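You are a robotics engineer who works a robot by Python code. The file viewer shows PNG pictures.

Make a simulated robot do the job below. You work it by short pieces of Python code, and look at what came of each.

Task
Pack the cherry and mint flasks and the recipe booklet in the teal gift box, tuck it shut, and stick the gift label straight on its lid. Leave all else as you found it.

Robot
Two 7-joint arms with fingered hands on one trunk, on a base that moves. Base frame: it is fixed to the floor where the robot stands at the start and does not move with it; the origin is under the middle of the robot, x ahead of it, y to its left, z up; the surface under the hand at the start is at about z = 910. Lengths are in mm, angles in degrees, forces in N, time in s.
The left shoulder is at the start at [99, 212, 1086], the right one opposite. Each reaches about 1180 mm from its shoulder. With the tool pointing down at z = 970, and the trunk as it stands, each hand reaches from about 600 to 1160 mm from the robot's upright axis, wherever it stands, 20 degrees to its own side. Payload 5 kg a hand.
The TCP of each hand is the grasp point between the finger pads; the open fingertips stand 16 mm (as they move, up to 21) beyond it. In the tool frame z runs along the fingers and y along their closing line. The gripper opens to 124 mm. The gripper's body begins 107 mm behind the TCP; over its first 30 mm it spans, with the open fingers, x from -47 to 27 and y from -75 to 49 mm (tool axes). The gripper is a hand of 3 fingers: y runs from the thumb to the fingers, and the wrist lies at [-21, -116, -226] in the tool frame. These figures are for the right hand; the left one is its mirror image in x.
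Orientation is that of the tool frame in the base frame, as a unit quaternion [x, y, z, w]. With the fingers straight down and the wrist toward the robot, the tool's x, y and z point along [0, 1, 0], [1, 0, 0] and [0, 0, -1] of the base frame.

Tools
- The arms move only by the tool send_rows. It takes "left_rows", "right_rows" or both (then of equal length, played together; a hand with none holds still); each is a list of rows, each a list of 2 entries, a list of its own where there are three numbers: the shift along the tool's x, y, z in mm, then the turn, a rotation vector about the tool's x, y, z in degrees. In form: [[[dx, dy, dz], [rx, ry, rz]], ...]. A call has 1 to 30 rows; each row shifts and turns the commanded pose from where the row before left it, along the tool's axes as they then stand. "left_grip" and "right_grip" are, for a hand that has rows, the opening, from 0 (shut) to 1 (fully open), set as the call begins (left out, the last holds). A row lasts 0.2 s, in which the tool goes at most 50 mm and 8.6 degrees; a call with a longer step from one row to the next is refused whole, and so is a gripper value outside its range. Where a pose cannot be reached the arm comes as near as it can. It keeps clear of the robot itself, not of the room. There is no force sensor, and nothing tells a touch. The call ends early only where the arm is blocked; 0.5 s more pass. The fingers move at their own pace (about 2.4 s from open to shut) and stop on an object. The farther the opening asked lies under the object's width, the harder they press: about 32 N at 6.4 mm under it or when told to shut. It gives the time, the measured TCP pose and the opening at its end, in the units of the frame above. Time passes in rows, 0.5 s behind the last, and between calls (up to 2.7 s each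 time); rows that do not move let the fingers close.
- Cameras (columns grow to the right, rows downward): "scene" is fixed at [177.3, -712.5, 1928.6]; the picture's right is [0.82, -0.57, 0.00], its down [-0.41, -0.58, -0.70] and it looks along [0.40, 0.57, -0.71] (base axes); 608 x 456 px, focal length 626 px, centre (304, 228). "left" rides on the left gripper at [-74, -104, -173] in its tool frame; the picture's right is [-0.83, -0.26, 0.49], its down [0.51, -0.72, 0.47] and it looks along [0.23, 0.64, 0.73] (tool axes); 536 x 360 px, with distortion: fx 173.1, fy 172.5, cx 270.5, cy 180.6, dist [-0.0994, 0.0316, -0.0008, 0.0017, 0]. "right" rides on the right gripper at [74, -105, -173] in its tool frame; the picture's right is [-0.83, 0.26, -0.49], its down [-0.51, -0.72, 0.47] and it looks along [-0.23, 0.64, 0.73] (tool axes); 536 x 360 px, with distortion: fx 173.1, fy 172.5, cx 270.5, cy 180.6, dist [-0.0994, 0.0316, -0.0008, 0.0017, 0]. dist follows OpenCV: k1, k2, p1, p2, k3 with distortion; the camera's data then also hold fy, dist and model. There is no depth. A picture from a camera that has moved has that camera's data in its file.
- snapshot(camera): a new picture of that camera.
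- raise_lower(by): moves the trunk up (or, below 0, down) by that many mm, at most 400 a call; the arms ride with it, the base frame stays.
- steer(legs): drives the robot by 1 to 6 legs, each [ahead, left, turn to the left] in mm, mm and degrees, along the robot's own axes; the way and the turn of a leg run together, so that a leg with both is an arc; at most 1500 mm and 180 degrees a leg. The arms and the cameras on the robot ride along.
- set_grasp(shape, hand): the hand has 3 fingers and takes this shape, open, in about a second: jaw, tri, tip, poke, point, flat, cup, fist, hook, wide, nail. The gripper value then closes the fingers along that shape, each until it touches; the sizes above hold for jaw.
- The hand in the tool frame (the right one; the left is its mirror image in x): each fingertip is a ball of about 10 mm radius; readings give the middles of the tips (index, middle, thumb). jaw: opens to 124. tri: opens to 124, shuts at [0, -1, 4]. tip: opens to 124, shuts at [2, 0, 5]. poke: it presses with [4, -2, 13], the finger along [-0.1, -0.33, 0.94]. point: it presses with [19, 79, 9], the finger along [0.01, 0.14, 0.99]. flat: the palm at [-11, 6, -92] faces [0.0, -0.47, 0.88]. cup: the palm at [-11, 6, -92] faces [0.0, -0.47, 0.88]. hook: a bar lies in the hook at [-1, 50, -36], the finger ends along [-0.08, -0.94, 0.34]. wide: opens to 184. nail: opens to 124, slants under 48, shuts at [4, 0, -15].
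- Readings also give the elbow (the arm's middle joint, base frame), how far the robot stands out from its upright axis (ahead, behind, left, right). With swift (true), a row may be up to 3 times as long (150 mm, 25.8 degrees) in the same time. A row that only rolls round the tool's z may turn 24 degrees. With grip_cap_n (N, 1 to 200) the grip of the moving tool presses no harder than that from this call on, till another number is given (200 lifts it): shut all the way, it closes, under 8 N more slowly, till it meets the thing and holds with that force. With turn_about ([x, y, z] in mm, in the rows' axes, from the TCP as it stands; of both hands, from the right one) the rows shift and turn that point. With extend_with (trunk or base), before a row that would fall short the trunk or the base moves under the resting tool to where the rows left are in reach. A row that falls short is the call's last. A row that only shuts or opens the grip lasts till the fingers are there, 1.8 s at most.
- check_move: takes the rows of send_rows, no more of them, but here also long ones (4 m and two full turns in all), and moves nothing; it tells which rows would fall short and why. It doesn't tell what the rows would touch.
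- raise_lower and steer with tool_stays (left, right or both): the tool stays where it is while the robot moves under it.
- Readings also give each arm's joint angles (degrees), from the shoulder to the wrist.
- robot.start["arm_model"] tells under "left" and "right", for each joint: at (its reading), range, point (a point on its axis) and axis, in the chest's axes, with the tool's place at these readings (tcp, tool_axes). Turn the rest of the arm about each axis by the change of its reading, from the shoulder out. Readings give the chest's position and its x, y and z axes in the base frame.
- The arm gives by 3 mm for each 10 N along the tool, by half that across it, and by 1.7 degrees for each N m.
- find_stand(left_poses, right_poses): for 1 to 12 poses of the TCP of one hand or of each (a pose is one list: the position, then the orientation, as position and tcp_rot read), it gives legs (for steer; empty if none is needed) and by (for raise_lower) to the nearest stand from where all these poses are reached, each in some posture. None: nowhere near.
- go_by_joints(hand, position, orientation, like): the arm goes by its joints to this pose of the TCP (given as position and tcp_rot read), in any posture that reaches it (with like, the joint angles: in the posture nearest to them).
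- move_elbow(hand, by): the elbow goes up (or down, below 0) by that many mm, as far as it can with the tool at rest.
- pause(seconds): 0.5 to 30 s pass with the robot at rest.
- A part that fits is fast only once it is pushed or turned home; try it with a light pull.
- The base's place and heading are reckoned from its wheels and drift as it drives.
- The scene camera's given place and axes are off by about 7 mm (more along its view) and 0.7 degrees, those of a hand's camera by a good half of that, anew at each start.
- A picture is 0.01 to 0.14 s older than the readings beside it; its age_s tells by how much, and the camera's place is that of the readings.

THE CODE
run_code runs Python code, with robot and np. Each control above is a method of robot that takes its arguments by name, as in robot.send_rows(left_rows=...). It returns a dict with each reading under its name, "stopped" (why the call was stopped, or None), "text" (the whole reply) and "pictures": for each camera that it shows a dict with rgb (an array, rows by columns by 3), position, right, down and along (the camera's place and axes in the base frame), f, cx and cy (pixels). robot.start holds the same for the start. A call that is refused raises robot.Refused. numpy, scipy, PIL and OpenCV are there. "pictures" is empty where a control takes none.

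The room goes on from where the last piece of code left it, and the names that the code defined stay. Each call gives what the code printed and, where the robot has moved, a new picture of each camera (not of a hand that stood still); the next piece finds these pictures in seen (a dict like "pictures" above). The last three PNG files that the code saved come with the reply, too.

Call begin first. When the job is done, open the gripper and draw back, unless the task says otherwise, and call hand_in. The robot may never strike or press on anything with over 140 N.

Request:
begin()

```text
The code runs in /workdir/runs/start0.
time: 0.0
left_position: [773.5, 253.6, 1189.2]
left_tcp_rot: [0.707, 0.707, 0.0, 0.0]
left_grip_width: 123.7
left_shape: jaw
left_fingertips: [[-8.6, 72.0, 3.7], [16.2, 70.3, 4.3], [-0.2, -72.0, 1.1]]
left_joint angles: [119.8, 38.9, -35.3, 99.1, 58.5, -115.1, 37.0]
left_elbow: [485.5, 495.6, 1071.3]
right_position: [663.7, -432.7, 1136.6]
right_tcp_rot: [0.706, 0.708, -0.001, 0.0]
right_grip_width: 123.6
right_shape: jaw
right_fingertips: [[9.2, 72.0, 3.8], [-16.3, 71.3, 4.9], [-0.4, -72.1, 2.1]]
right_joint angles: [31.7, 115.7, 22.1, 111.1, -78.7, 63.1, -147.7]
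right_elbow: [149.4, -634.2, 1302.2]
trunk travel left (down, up): [-275.0, 288.0]
robot x, y, heading: [-0.7, -1.3, 0.0]
stands out: [869.0, 297.0, 593.0, 731.0]
chest position: [84.4, -0.7, 1096.9]
chest axes: [[0.8074, 0.0, -0.59], [0.0, 1.0, 0.0], [0.59, 0.0, 0.8074]]
at 0 s; pictures: scene, right, left
```

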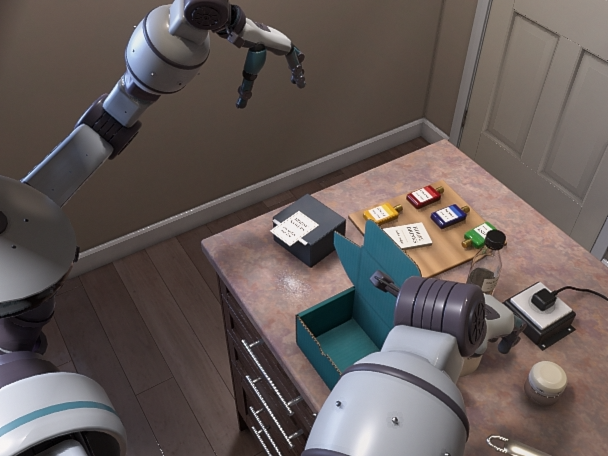

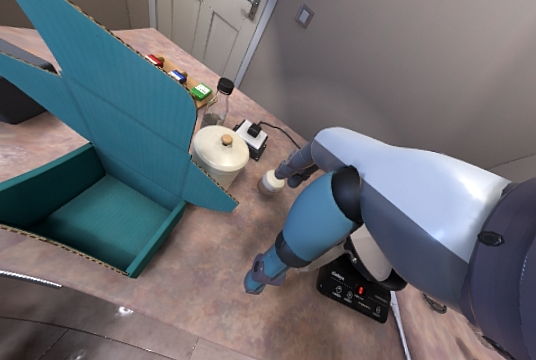

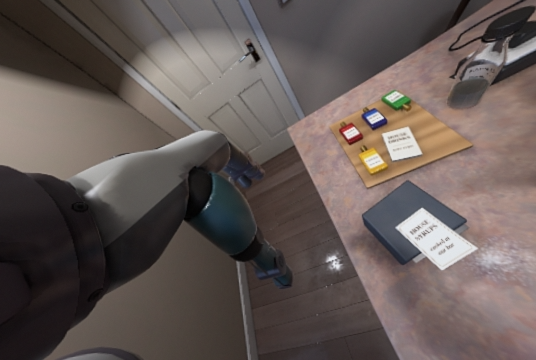

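```python
from PIL import Image
import cv2, os
print(os.getcwd())
s=robot.start
for k,v in s.items():
    if k not in('pictures','text'): print(k,v)
for c,p in s['pictures'].items():
    print(c,{k:v for k,v in p.items() if k!='rgb'})
def save(p,name,box=None,sc=2):
    im=Image.fromarray(np.asarray(p['rgb'] if isinstance(p,dict) else p).astype(np.uint8))
    if box: im=im.crop(box)
    im=im.resize((int(im.width*sc),int(im.height*sc)),Image.BICUBIC)
    im.save(name)
save(s['pictures']['scene'],'a.png',(200,130,608,456),3)
save(s['pictures']['left'],'b.png',(300,50,536,300),4)
save(s['pictures']['right'],'c.png',(0,0,330,320),3)
```

```text
/workdir/runs/start0
stopped None
time 0.0
left_position [773.5, 253.6, 1189.2]
left_tcp_rot [0.707, 0.707, 0.0, 0.0]
left_grip_width 123.7
left_shape jaw
left_fingertips [[-8.6, 72.0, 3.7], [16.2, 70.3, 4.3], [-0.2, -72.0, 1.1]]
left_joint angles [119.8, 38.9, -35.3, 99.1, 58.5, -115.1, 37.0]
left_elbow [485.5, 495.6, 1071.3]
right_position [663.7, -432.7, 1136.6]
right_tcp_rot [0.706, 0.708, -0.001, 0.0]
right_grip_width 123.6
right_shape jaw
right_fingertips [[9.2, 72.0, 3.8], [-16.3, 71.3, 4.9], [-0.4, -72.1, 2.1]]
right_joint angles [31.7, 115.7, 22.1, 111.1, -78.7, 63.1, -147.7]
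right_elbow [149.4, -634.2, 1302.2]
trunk travel left (down, up) [-275.0, 288.0]
robot x, y, heading [-0.7, -1.3, 0.0]
stands out [869.0, 297.0, 593.0, 731.0]
chest position [84.4, -0.7, 1096.9]
chest axes [[0.8074, 0.0, -0.59], [0.0, 1.0, 0.0], [0.59, 0.0, 0.8074]]
arm_model {'left': {'at': [119.8, 38.86, -35.32, 99.12, 58.5, -115.14, 36.96], 'range': [[-66.0, 170.0], [-23.0, 147.0], [-147.0, 147.0], [2.0, 144.0], [-164.0, 164.0], [-115.0, 115.0], [-172.0, 172.0]], 'point': [[20.0, 127.9, 0.0], [20.0, 211.7, 0.0], [117.0, 301.8, 55.5], [340.0, 495.7, 217.0], [335.6, 438.5, 351.1], [276.6, 275.2, 596.0], [329.2, 275.2, 580.1]], 'axis': [[0.0, -1.0, 0.0], [-0.497, 0.0, 0.8678], [-0.6757, -0.6274, -0.387], [0.7316, -0.6353, -0.2473], [0.1967, 0.544, -0.8157], [-0.1744, -0.7993, -0.5751], [-0.957, 0.0, 0.2901]], 'slides': [False, False, False, False, False, False, False], 'tcp': [503.1, 253.8, 482.2], 'tool_axes': [[-0.0001, 1.0, -0.0004], [0.8076, 0.0003, 0.5897], [0.5897, -0.0003, -0.8076]]}, 'right': {'at': [31.75, 115.73, 22.07, 111.14, -78.73, 63.1, -147.67], 'range': [[-66.0, 170.0], [-23.0, 147.0], [-147.0, 147.0], [2.0, 144.0], [-164.0, 164.0], [-115.0, 115.0], [-172.0, 172.0]], 'point': [[20.0, -128.0, 0.0], [20.0, -211.7, 0.0], [-12.8, -341.0, 53.0], [-67.4, -636.8, 204.5], [24.9, -597.5, 310.3], [220.5, -454.3, 487.5], [273.1, -454.3, 471.5]], 'axis': [[0.0, -1.0, 0.0], [-0.8504, 0.0, -0.5262], [-0.2284, -0.9008, 0.3692], [-0.7587, 0.4024, 0.5123], [0.6513, 0.477, 0.5901], [-0.1551, 0.845, -0.5119], [0.9571, 0.0001, -0.2898]], 'slides': [False, False, False, False, False, False, False], 'tcp': [447.0, -432.9, 373.7], 'tool_axes': [[-0.0001, 1.0, 0.0], [0.8074, 0.0001, 0.59], [0.59, 0.0001, -0.8074]]}}
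scene {'position': array([ 177.3, -712.5, 1928.6]), 'right': array([ 0.8185, -0.5745,  0.    ]), 'down': array([-0.4096, -0.5837, -0.7011]), 'along': array([ 0.4028,  0.5739, -0.7131]), 'f': 626.4, 'cx': 304.0, 'cy': 228.0, 'age_s': 0.016}
right {'position': array([ 558. , -359.3, 1308.7]), 'right': array([ 0.2608, -0.8303,  0.4924]), 'down': array([-0.7217, -0.5065, -0.4718]), 'along': array([ 0.6412, -0.2323, -0.7314]), 'f': 173.1, 'cx': 270.5, 'cy': 180.6, 'fy': 172.5, 'dist': array([-0.0994,  0.0316, -0.0008,  0.0017,  0.    ]), 'model': 'radial', 'age_s': 0.038}
left {'position': array([ 669.7,  179.3, 1363.7]), 'right': array([-0.262 , -0.8303, -0.4918]), 'down': array([-0.7218,  0.5068, -0.4713]), 'along': array([ 0.6406,  0.2314, -0.7322]), 'f': 173.1, 'cx': 270.5, 'cy': 180.6, 'fy': 172.5, 'dist': array([-0.0994,  0.0316, -0.0008,  0.0017,  0.    ]), 'model': 'radial', 'age_s': 0.026}
at 0 s; pictures: a.png, b.png, c.png
```

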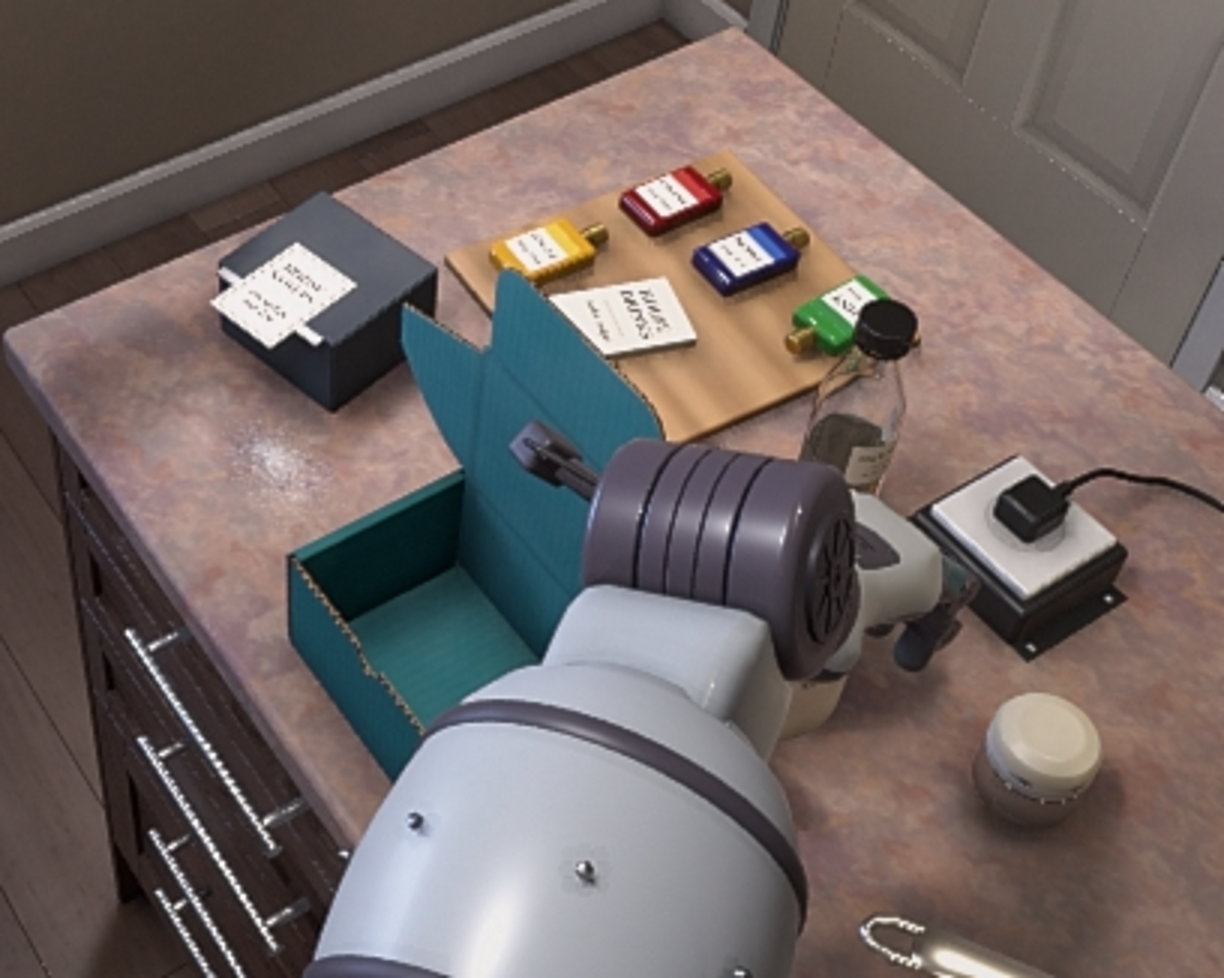

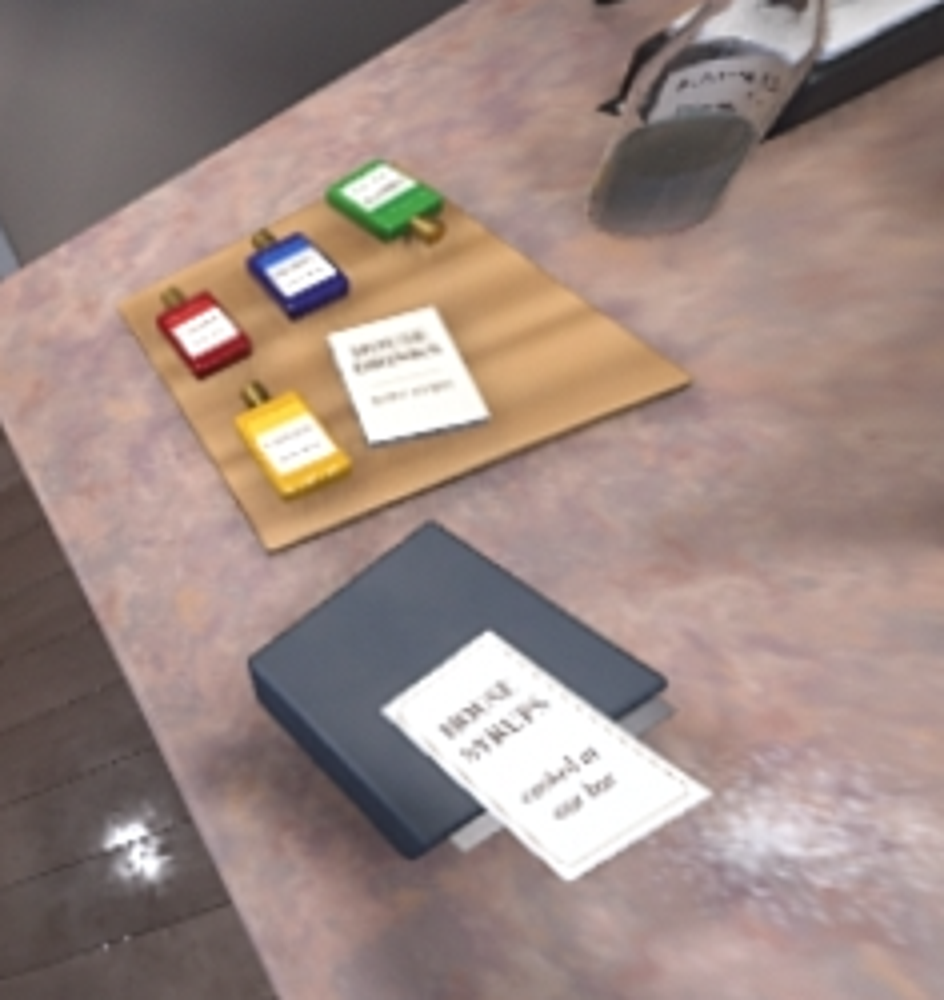

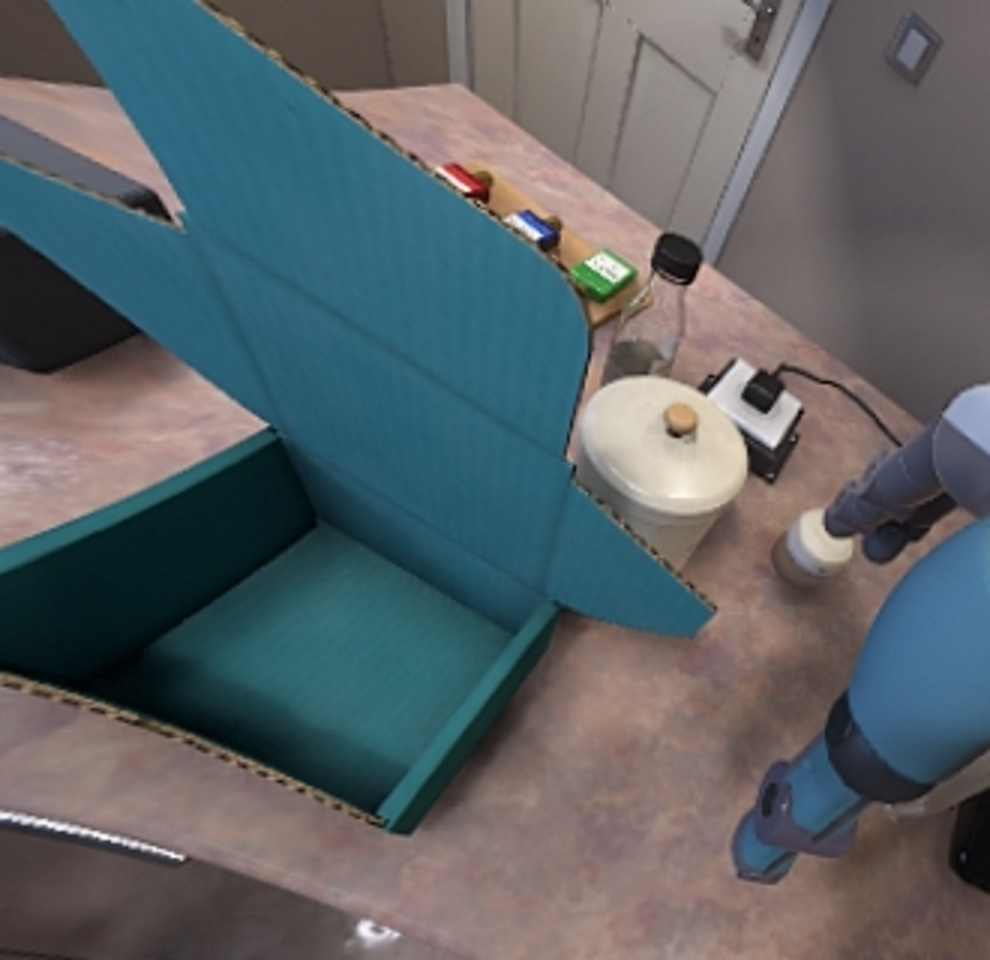

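```python
from scipy.spatial.transform import Rotation as Rot
from PIL import ImageDraw
np.set_printoptions(precision=1,suppress=True,linewidth=150)
def Kd(p):
    K=np.array([[p['f'],0,p['cx']],[0,p.get('fy',p['f']),p['cy']],[0,0,1.]])
    return K,np.array(p.get('dist',np.zeros(5)),float)
def Rc(p): return np.stack([p['right'],p['down'],p['along']],1)
def ray(p,uv):
    K,d=Kd(p)
    x=cv2.undistortPointsIter(np.array([[uv]],float),K,d,None,None,(3,100,1e-9))[0,0]
    v=Rc(p)@np.array([x[0],x[1],1]); return np.array(p['position'],float),v/np.linalg.norm(v)
def onz(p,uv,z):
    o,v=ray(p,uv); return o+v*(z-o[2])/v[2]
def proj(p,X):
    K,d=Kd(p); X=np.atleast_2d(np.array(X,float))
    Xc=(X-p['position'])@Rc(p)
    return cv2.projectPoints(Xc,np.zeros(3),np.zeros(3),K,d)[0][:,0]
def tri(*obs):
    A=np.zeros((3,3));b=np.zeros(3);rs=[]
    for p,uv in obs:
        o,v=ray(p,uv);M=np.eye(3)-np.outer(v,v);A+=M;b+=M@o;rs.append((o,M))
    X=np.linalg.solve(A,b)
    return X,[round(float(np.linalg.norm(M@(X-o))),1) for o,M in rs]
P0=s['pictures'];S0,L0,R0=P0['scene'],P0['left'],P0['right']
sc=lambda x,y:(200+x/3-.33,130+y/3-.33)
lf=lambda x,y:(300+x/4-.37,50+y/4-.37)
rt=lambda x,y:(x/3-.33,y/3-.33)
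print('board corners')
for a,b in [((445,257),(270,548)),((728,150),(118,302))]: print(tri((S0,sc(*a)),(L0,lf(*b))))
print('label')
for a,b in [((297,242),(382,708)),((357,286),(488,631)),((270,348),(711,793)),((211,303),(568,881))]: print(tri((S0,sc(*a)),(L0,lf(*b))))
print('block')
for a,b in [((325,192),(250,660)),((438,268),(430,520)),((330,345),(668,683))]: print(tri((S0,sc(*a)),(L0,lf(*b))))
print('flasks')
for a,b in [((668,195),(205,335)),((742,255),(298,268)),((535,250),(293,440)),((850,300),(378,190))]: print(tri((S0,sc(*a)),(L0,lf(*b))))
print('book')
for a,b in [((665,277),(328,333)),((697,340),(435,307)),((605,356),(491,420))]: print(tri((S0,sc(*a)),(L0,lf(*b))))
print('box')
for a,b in [((462,470),(272,428)),((457,565),(318,522)),((487,350),(185,228))]: print(tri((S0,sc(*a)),(R0,rt(*b))))
print('bottle',tri((S0,sc(886,318)),(R0,rt(678,250))))
print('table',onz(S0,sc(5,335),910),onz(S0,sc(735,30),910),onz(S0,sc(350,835),910))
```

```text
board corners
(array([866.4,  81.9, 911.7]), [6.3, 6.3])
(array([1131.6,   47.7,  915.9]), [6.6, 6.6])
label
(array([739.9, 102.1, 979.1]), [4.5, 4.5])
(array([750.3,  42.3, 977.2]), [4.3, 4.3])
(array([665.5,  27.4, 976.7]), [4.4, 4.4])
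(array([655.1,  87.1, 976.7]), [4.0, 4.0])
block
(array([790.3, 138.9, 974.8]), [4.0, 4.0])
(array([809.8,  24.6, 976.9]), [4.8, 4.8])
(array([702.3,   6.5, 976.4]), [5.1, 5.1])
flasks
(array([1036.9,   21.7,  931.6]), [3.8, 3.8])
(array([1039.9,  -60.4,  933.3]), [7.3, 7.3])
(array([913.4,  32.1, 934.3]), [7.2, 7.2])
(array([1066. , -143.9,  936. ]), [4.8, 4.8])
book
(array([980.2, -40.6, 926.2]), [6.4, 6.4])
(array([ 956.1, -101.5,  923.5]), [5.8, 5.8])
(array([880.8, -73. , 916.8]), [5.8, 5.8])
box
(array([ 691.1, -145.5, 1001.8]), [2.8, 2.8])
(array([ 696.4, -140.8,  890.3]), [2.4, 2.4])
(array([ 681.6, -169. , 1137. ]), [0.7, 0.7])
bottle (array([ 936.1, -251.6, 1084.1]), [2.4, 2.4])
table [541.  204.8 910. ] [1245.9  161.8  910. ] [ 512.8 -272.7  910. ]
at 0 s; pictures: none, as the robot has not moved
```

```python
import pickle
last=dict(s)
cmd={h:(np.array(s[h+'_position'],float),Rot.from_quat(s[h+'_tcp_rot'])) for h in('left','right')}
def upd(r):
    for k,v in r.items():
        if k not in('pictures',): last[k]=v
    return r
def meas(h): return np.array(last[h+'_position'],float),Rot.from_quat(last[h+'_tcp_rot'])
def sync(h): cmd[h]=meas(h)
DOWN=Rot.from_matrix(np.array([[0,1,0],[1,0,0],[0,0,-1.]]).T)
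def RB(ax,deg): 
    a={'x':[1,0,0],'y':[0,1,0],'z':[0,0,1]}[ax] if isinstance(ax,str) else ax
    a=np.array(a,float);return Rot.from_rotvec(a/np.linalg.norm(a)*np.radians(deg))
def ori(yaw=0,pitch=0,roll=0):
    # pitch>0: fingers swing forward (+x) ; roll>0: fingers swing to +y ; then yaw about z
    return RB('z',yaw)*RB('y',-pitch)*RB('x',roll)*DOWN
def interp(p0,R0_,p1,R1,v=40,w=7,n=None):
    rv=(R0_.inv()*R1).as_rotvec()
    if n is None: n=max(1,int(np.ceil(np.linalg.norm(p1-p0)/v)),int(np.ceil(np.degrees(np.linalg.norm(rv))/w)))
    return [(p0+(p1-p0)*(i/n),R0_*Rot.from_rotvec(rv*i/n)) for i in range(1,n+1)]
def torows(start,poses):
    p,R=start;rows=[]
    for q,Q in poses:
        rows.append([[float(x) for x in R.inv().apply(q-p)],[float(x) for x in np.degrees((R.inv()*Q).as_rotvec())]]);p,R=q,Q
    return rows
def path(h,wps,v=40,w=7,start=None):
    p,R=start or cmd[h];out=[]
    for wp in wps:
        q,Q=wp[0],wp[1]
        q=p if q is None else np.array(q,float);Q=R if Q is None else Q
        out+=interp(p,R,q,Q,wp[2] if len(wp)>2 else v,w);p,R=q,Q
    return out
def stat(h):
    p,R=meas(h);c,C=cmd[h]
    print(h,'t',last['time'],'pos',p,'err',p-c,'rot err',np.degrees((R*C.inv()).as_rotvec()),'w',last[h+'_grip_width'],'J',np.array(last[h+'_joint angles']),'elb',np.array(last[h+'_elbow']))
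def run(poses,grips={},quiet=False,**kw):
    n=max(len(v) for v in poses.values())
    poses={h:v+[v[-1]]*(n-len(v)) for h,v in poses.items()}
    for i in range(0,n,30):
        a=dict(kw)
        for h,v in poses.items():
            a[h+'_rows']=torows(cmd[h],v[i:i+30])
            if i==0 and grips.get(h) is not None: a[h+'_grip']=float(grips[h])
        r=upd(robot.send_rows(**a))
        for h,v in poses.items(): cmd[h]=v[i:i+30][-1]
        if r['stopped']:
            print('STOPPED',r['stopped']);print(r['text'])
            for h in poses: stat(h);sync(h)
            raise RuntimeError('stopped')
    if not quiet:
        for h in poses: stat(h)
    return r
def mv(h,pos=None,R=None,v=40,w=7,grip=None,**kw): return run({h:path(h,[(pos,R)],v,w)},{h:grip},**kw)
def mvs(h,wps,v=40,w=7,grip=None,**kw): return run({h:path(h,wps,v,w)},{h:grip},**kw)
def rel(h,d,**kw): return mv(h,cmd[h][0]+np.array(d,float),**kw)
def grip(h,g,n=1,**kw): return run({h:[cmd[h]]*n},{h:g},**kw)
def chk(h,wps,start=None):
    p,R=cmd[h];ps=[]
    for wp in wps:
        p=p if wp[0] is None else np.array(wp[0],float);R=R if wp[1] is None else wp[1];ps.append((p,R))
    r=robot.check_move(**{h+'_rows':torows(cmd[h],ps)});print(r['text']);return r
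def snap(c): 
    r=robot.snapshot(camera=c);return r['pictures'][c]
chk('right',[([620,-432,1290],DOWN)])
chk('left',[([900,60,1150],DOWN)])
r=mv('right',[620,-432,1290],DOWN)
print(r['text'])
R1=r['pictures']['right']
r=mvs('left',[([800,200,1190],DOWN),([900,80,1150],DOWN)])
L1=r['pictures']['left']
```

```text
every row is in reach
right fingertips at the last pose, as now bent (base frame): [[691.0, -423.0, 1285.0], [692.0, -448.0, 1284.0], [548.0, -432.0, 1287.0]]
every row is in reach
left fingertips at the last pose, as now bent (base frame): [[971.0, 51.0, 1147.0], [971.0, 76.0, 1146.0], [828.0, 60.0, 1149.0]]
right t 1.4 pos [ 620.6 -432.5 1290.7] err [ 0.6 -0.5  0.7] rot err [-0.1 -0.1  0.2] w 123.7 J [  37.9  121.6   28.7  101.6  -66.6   75.1 -154.4] elb [ 120.8 -606.9 1355.1]
time: 1.4
left_position: [773.8, 253.5, 1189.0]
left_tcp_rot: [0.707, 0.707, 0.0, 0.0]
left_grip_width: 123.7
left_shape: jaw
left_fingertips: [[-8.6, 72.0, 3.7], [16.2, 70.3, 4.3], [-0.2, -72.0, 1.1]]
left_joint angles: [119.8, 38.9, -35.3, 99.1, 58.5, -115.1, 37.0]
left_elbow: [485.5, 495.6, 1071.3]
right_position: [620.6, -432.5, 1290.7]
right_tcp_rot: [0.706, 0.708, 0.0, 0.001]
right_grip_width: 123.7
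right_shape: jaw
right_fingertips: [[9.2, 72.0, 3.8], [-16.3, 71.3, 4.9], [-0.4, -72.1, 2.1]]
right_joint angles: [37.9, 121.6, 28.7, 101.6, -66.6, 75.1, -154.4]
right_elbow: [120.8, -606.9, 1355.1]
right joints allow a turn about the tool's z of: [110.0, -20.0]
trunk travel left (down, up): [-275.0, 288.0]
robot x, y, heading: [-0.7, -1.3, 0.0]
stands out: [870.0, 297.0, 593.0, 704.0]
chest position: [84.7, -0.9, 1096.8]
chest axes: [[0.8072, 0.0001, -0.5903], [0.0, 1.0, 0.0002], [0.5903, -0.0002, 0.8072]]
Traceback (most recent call last):
  File "code3", line 69, in <module>
    R1=r['pictures']['right']
       ~~~~~~~~~~~~~^^^^^^^^^
KeyError: 'right'
at 1 s; pictures: scene, right
```

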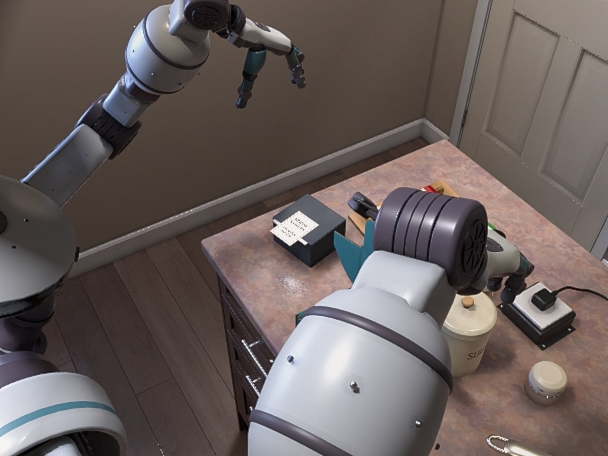

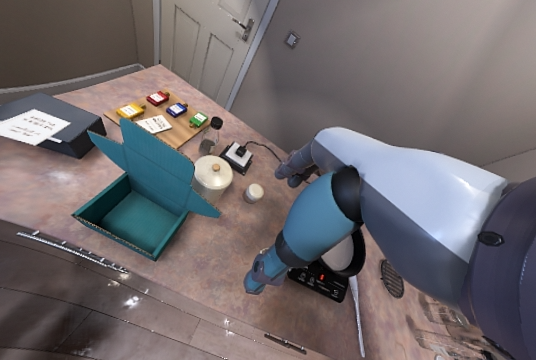

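```python
R1=snap('right')
save(R1,'a.png',(50,80,270,280),5)
r=mvs('left',[([800,200,1190],DOWN),([930,90,1130],DOWN)])
L1=snap('left')
save(L1,'b.png',(270,60,536,360),4)
```

```text
left t 3.3 pos [ 928.7   88.5 1132.2] err [-1.3 -1.5  2.2] rot err [0.1 0.2 0. ] w 123.6 J [129.8  24.1 -59.3  75.3  56.8 -95.8  41.1] elb [ 547.3  380.  1126.9]
at 3 s; pictures: scene, left, a.png, b.png
```

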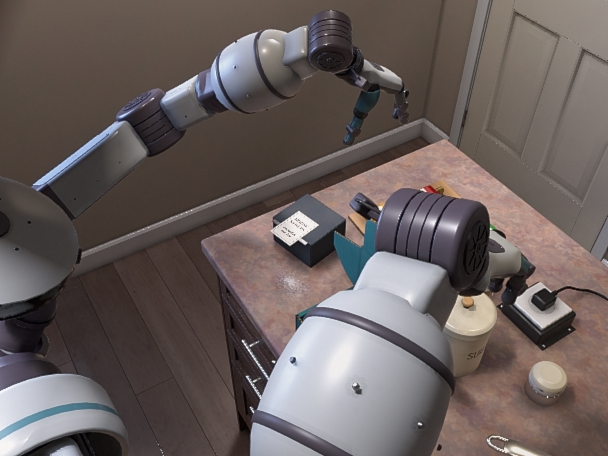

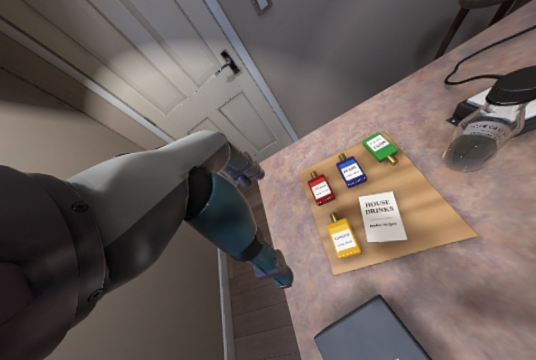

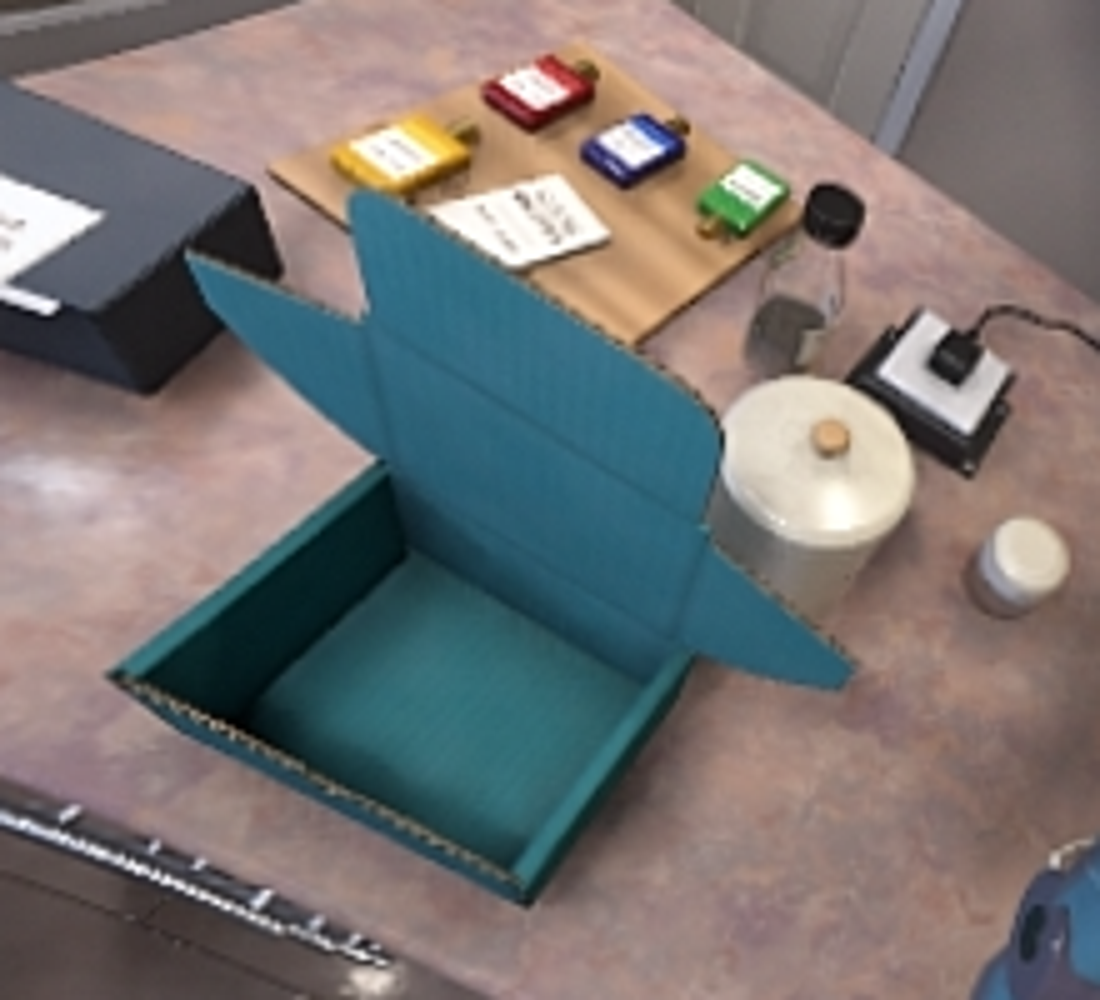

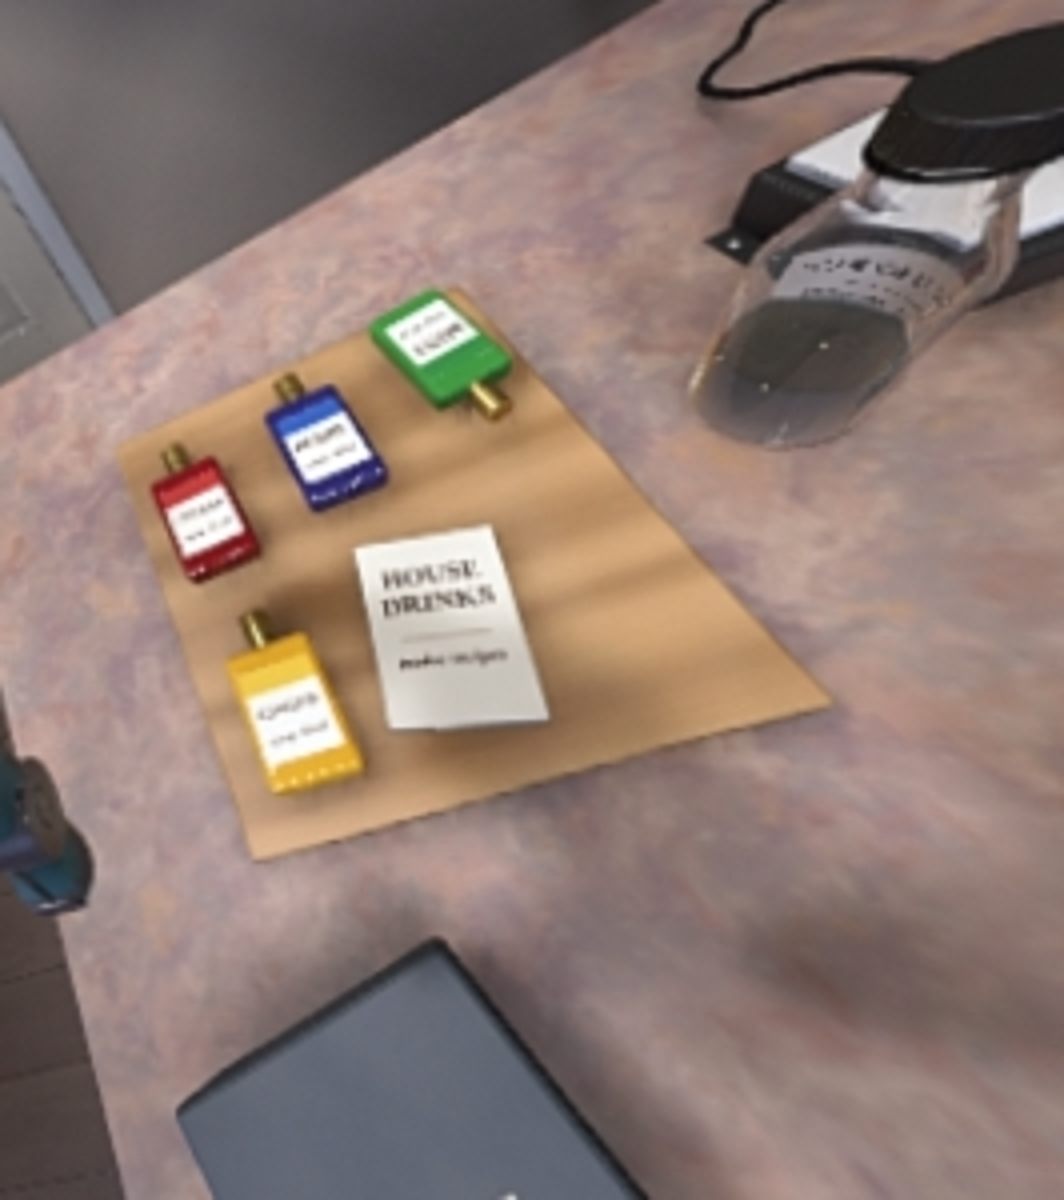

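```python
def crop(x0,y0,k): return lambda x,y:(x0+(x+.5)/k-.5,y0+(y+.5)/k-.5)
r1=crop(50,80,5)
print('front-left top',tri((S0,sc(290,556)),(R1,r1(110,676))))
print('front-right top',tri((R0,rt(400,832)),(R1,r1(528,903))))
print('rear-left top inner',tri((R0,rt(275,428)),(R1,r1(385,462)),(S0,sc(464,470))))
print('rear-right top outer',tri((R0,rt(556,606)),(R1,r1(693,657))))
print('rear-left bottom inner',tri((R0,rt(318,522)),(R1,r1(408,549)),(S0,sc(457,565))))
print('lid left corner',tri((R0,rt(187,228)),(R1,r1(365,320)),(S0,sc(487,350))))
print('lid right corner',tri((R0,rt(574,475)),(R1,r1(708,530))))
print('right flap tip',tri((R0,rt(717,610)),(R1,r1(857,666))))
print('right flap tip2',tri((R0,rt(695,636)),(R1,r1(840,688))))
print('left flap tip',tri((S0,sc(405,303)),(R1,r1(188,252))))
print('tuck left',tri((S0,sc(505,268)),(R1,r1(358,190))))
print('knob',tri((R0,rt(680,417)),(R1,r1(830,436))))
for z in(975,980,985):
  print(z,[onz(R1,r1(*a),z) for a in[(110,676),(528,903),(693,657),(385,462)]])
AM=s['arm_model']
def chest(): return np.array(last['chest position'],float),np.array(last['chest axes'],float).T
def fk(h,q,ch=None):
    m=AM[h];c,C=ch or chest()
    R=np.eye(3);t=np.zeros(3);pts=[];axs=[]
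    for i in range(7):
        a=np.array(m['axis'][i]);a=a/np.linalg.norm(a);p=np.array(m['point'][i])
        pts.append(c+C@(R@p+t));axs.append(C@R@a)
        Q=Rot.from_rotvec(a*np.radians(q[i]-m['at'][i])).as_matrix()
        t=t+R@(p-Q@p);R=R@Q
    return c+C@(R@np.array(m['tcp'])+t),Rot.from_matrix(C@R@np.array(m['tool_axes']).T),np.array(pts),np.array(axs)
for h in('left','right'):
    f=fk(h,last[h+'_joint angles']);print(h,f[0],f[1].as_quat()*1000,meas(h)[0]);print(f[2])
```

```text
front-left top (array([ 566.7, -131. ,  988.2]), [1.4, 1.4])
front-right top (array([ 553.3, -318.1,  971.6]), [0.1, 0.1])
rear-left top inner (array([ 698.4, -138.9,  990.7]), [2.6, 1.5, 3.2])
rear-right top outer (array([ 684.1, -321.8,  995.8]), [0.5, 0.5])
rear-left bottom inner (array([ 700.9, -135.6,  880.9]), [2.6, 1.1, 2.5])
lid left corner (array([ 690.4, -158.3, 1126.2]), [0.9, 2.5, 3.2])
lid right corner (array([ 701.2, -305.9, 1098.6]), [0.7, 0.7])
right flap tip (array([ 675.1, -392.1, 1102.5]), [1.2, 1.2])
right flap tip2 (array([ 677.7, -393.5, 1064.2]), [1.8, 1.8])
left flap tip (array([ 712.2,  -52.1, 1062.5]), [2.6, 2.6])
tuck left (array([890.8,  47.9, 909.9]), [1.5, 1.5])
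knob (array([ 801.2, -323.9, 1068.2]), [0.7, 0.7])
975 [array([ 567.7, -123.2,  975. ]), array([ 553.1, -318.3,  975. ]), array([ 692.1, -320.5,  975. ]), array([ 706.2, -131.4,  975. ])]
980 [array([ 567.2, -125.6,  980. ]), array([ 552.7, -318.7,  980. ]), array([ 690.2, -320.9,  980. ]), array([ 704.2, -133.8,  980. ])]
985 [array([ 566.6, -128. ,  985. ]), array([ 552.3, -319.1,  985. ]), array([ 688.4, -321.3,  985. ]), array([ 702.3, -136.1,  985. ])]
left [ 930.2   90.3 1131.6] [707.2 707.   -0.7  -3. ] [ 928.7   88.5 1132.2]
[[ 100.8  128.2 1082.5]
 [ 100.8  212.  1082.6]
 [ 231.6  270.7 1090.4]
 [ 548.1  379.2 1128. ]
 [ 653.3  307.8 1199.6]
 [ 815.6  110.9 1357.7]
 [ 848.5  111.1 1313.7]]
right [ 621.1 -432.3 1289.5] [707.  707.2   0.6  -0.6] [ 619.4 -433.2 1289.8]
[[ 100.8 -127.7 1082.4]
 [ 100.8 -211.4 1082.3]
 [  98.7 -333.4 1157.9]
 [ 124.6 -609.  1349.8]
 [ 250.2 -578.6 1417.3]
 [ 505.4 -454.1 1515. ]
 [ 538.4 -454.  1471. ]]
at 3 s; pictures: none, as the robot has not moved
```

```python
from scipy.optimize import least_squares
def ik(h,p,R,q0,ch=None,wq=0.02):
    m=AM[h];lo,hi=np.array(m['range']).T
    q0=np.clip(np.array(q0,float),lo+1,hi-1)
    def f(q):
        a,A,_,_=fk(h,q,ch);return np.r_[a-p,np.degrees((A*R.inv()).as_rotvec())*5,(q-q0)*wq]
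    r=least_squares(f,q0,bounds=(lo,hi));e=f(r.x)
    return r.x,np.linalg.norm(e[:3]),np.linalg.norm(e[3:6])/5
chk('right',[([520,-720,1290],ori(-20))])
chk('left',[([800,60,1220],ori(0)),([700,-20,1250],ori(-45))])
mv('right',[520,-720,1290],ori(-20))
S1=snap('scene');R2=snap('right')
mvs('left',[([800,60,1220],ori(0)),([720,20,1180],ori(-50))])
L2=snap('left')
save(S1,'a.png',(260,180,520,430),4)
```

```text
every row is in reach
right fingertips at the last pose, as now bent (base frame): [[589.0, -736.0, 1285.0], [582.0, -760.0, 1284.0], [452.0, -695.0, 1287.0]]
every row is in reach
left fingertips at the last pose, as now bent (base frame): [[744.0, -76.0, 1247.0], [762.0, -59.0, 1246.0], [649.0, 31.0, 1249.0]]
right t 5.5 pos [ 519.5 -719.5 1287.9] err [-0.5  0.5 -2.1] rot err [ 0.4 -0.2 -0. ] w 123.8 J [  62.8  106.2   12.6   86.6  -85.8   94.1 -164.1] elb [  68.9 -671.5 1223.1]
left t 8.6 pos [ 719.2   21.2 1184.3] err [-0.8  1.2  4.3] rot err [-0.1 -0.5 -0.1] w 123.6 J [132.5  33.3 -56.8  98.8  90.  -89.7  16.9] elb [ 510.9  450.6 1148. ]
at 9 s; pictures: scene, right, left, a.png
```

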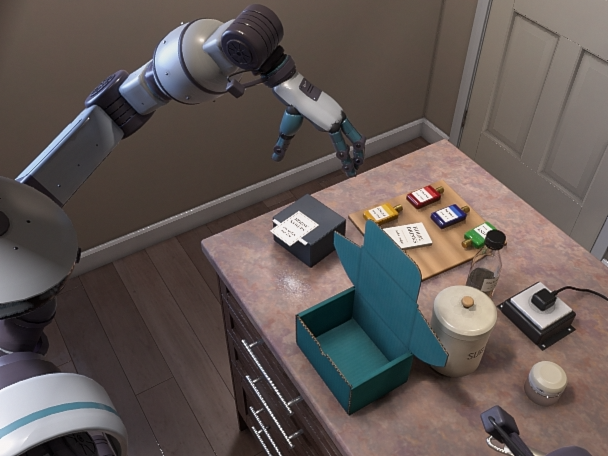

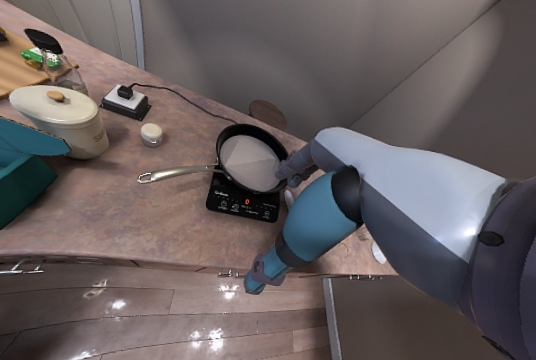

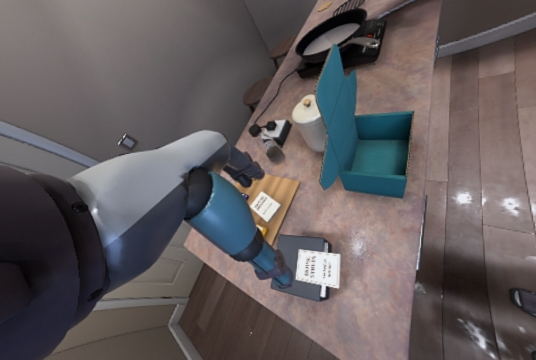

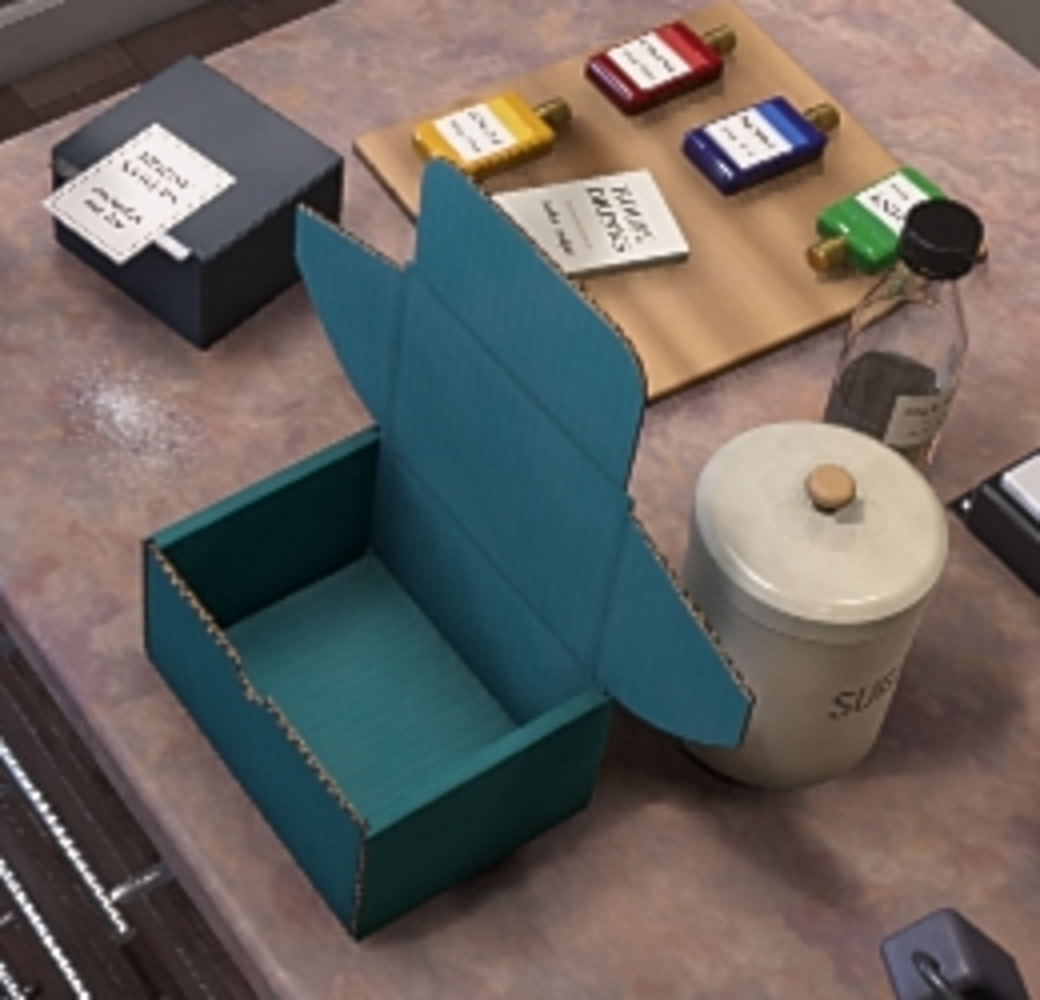

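```python
save(L2,'a.png',(290,30,430,210),6)
save(L2,'b.png',(250,210,360,320),8)
```

```text
at 9 s; pictures: a.png, b.png
```

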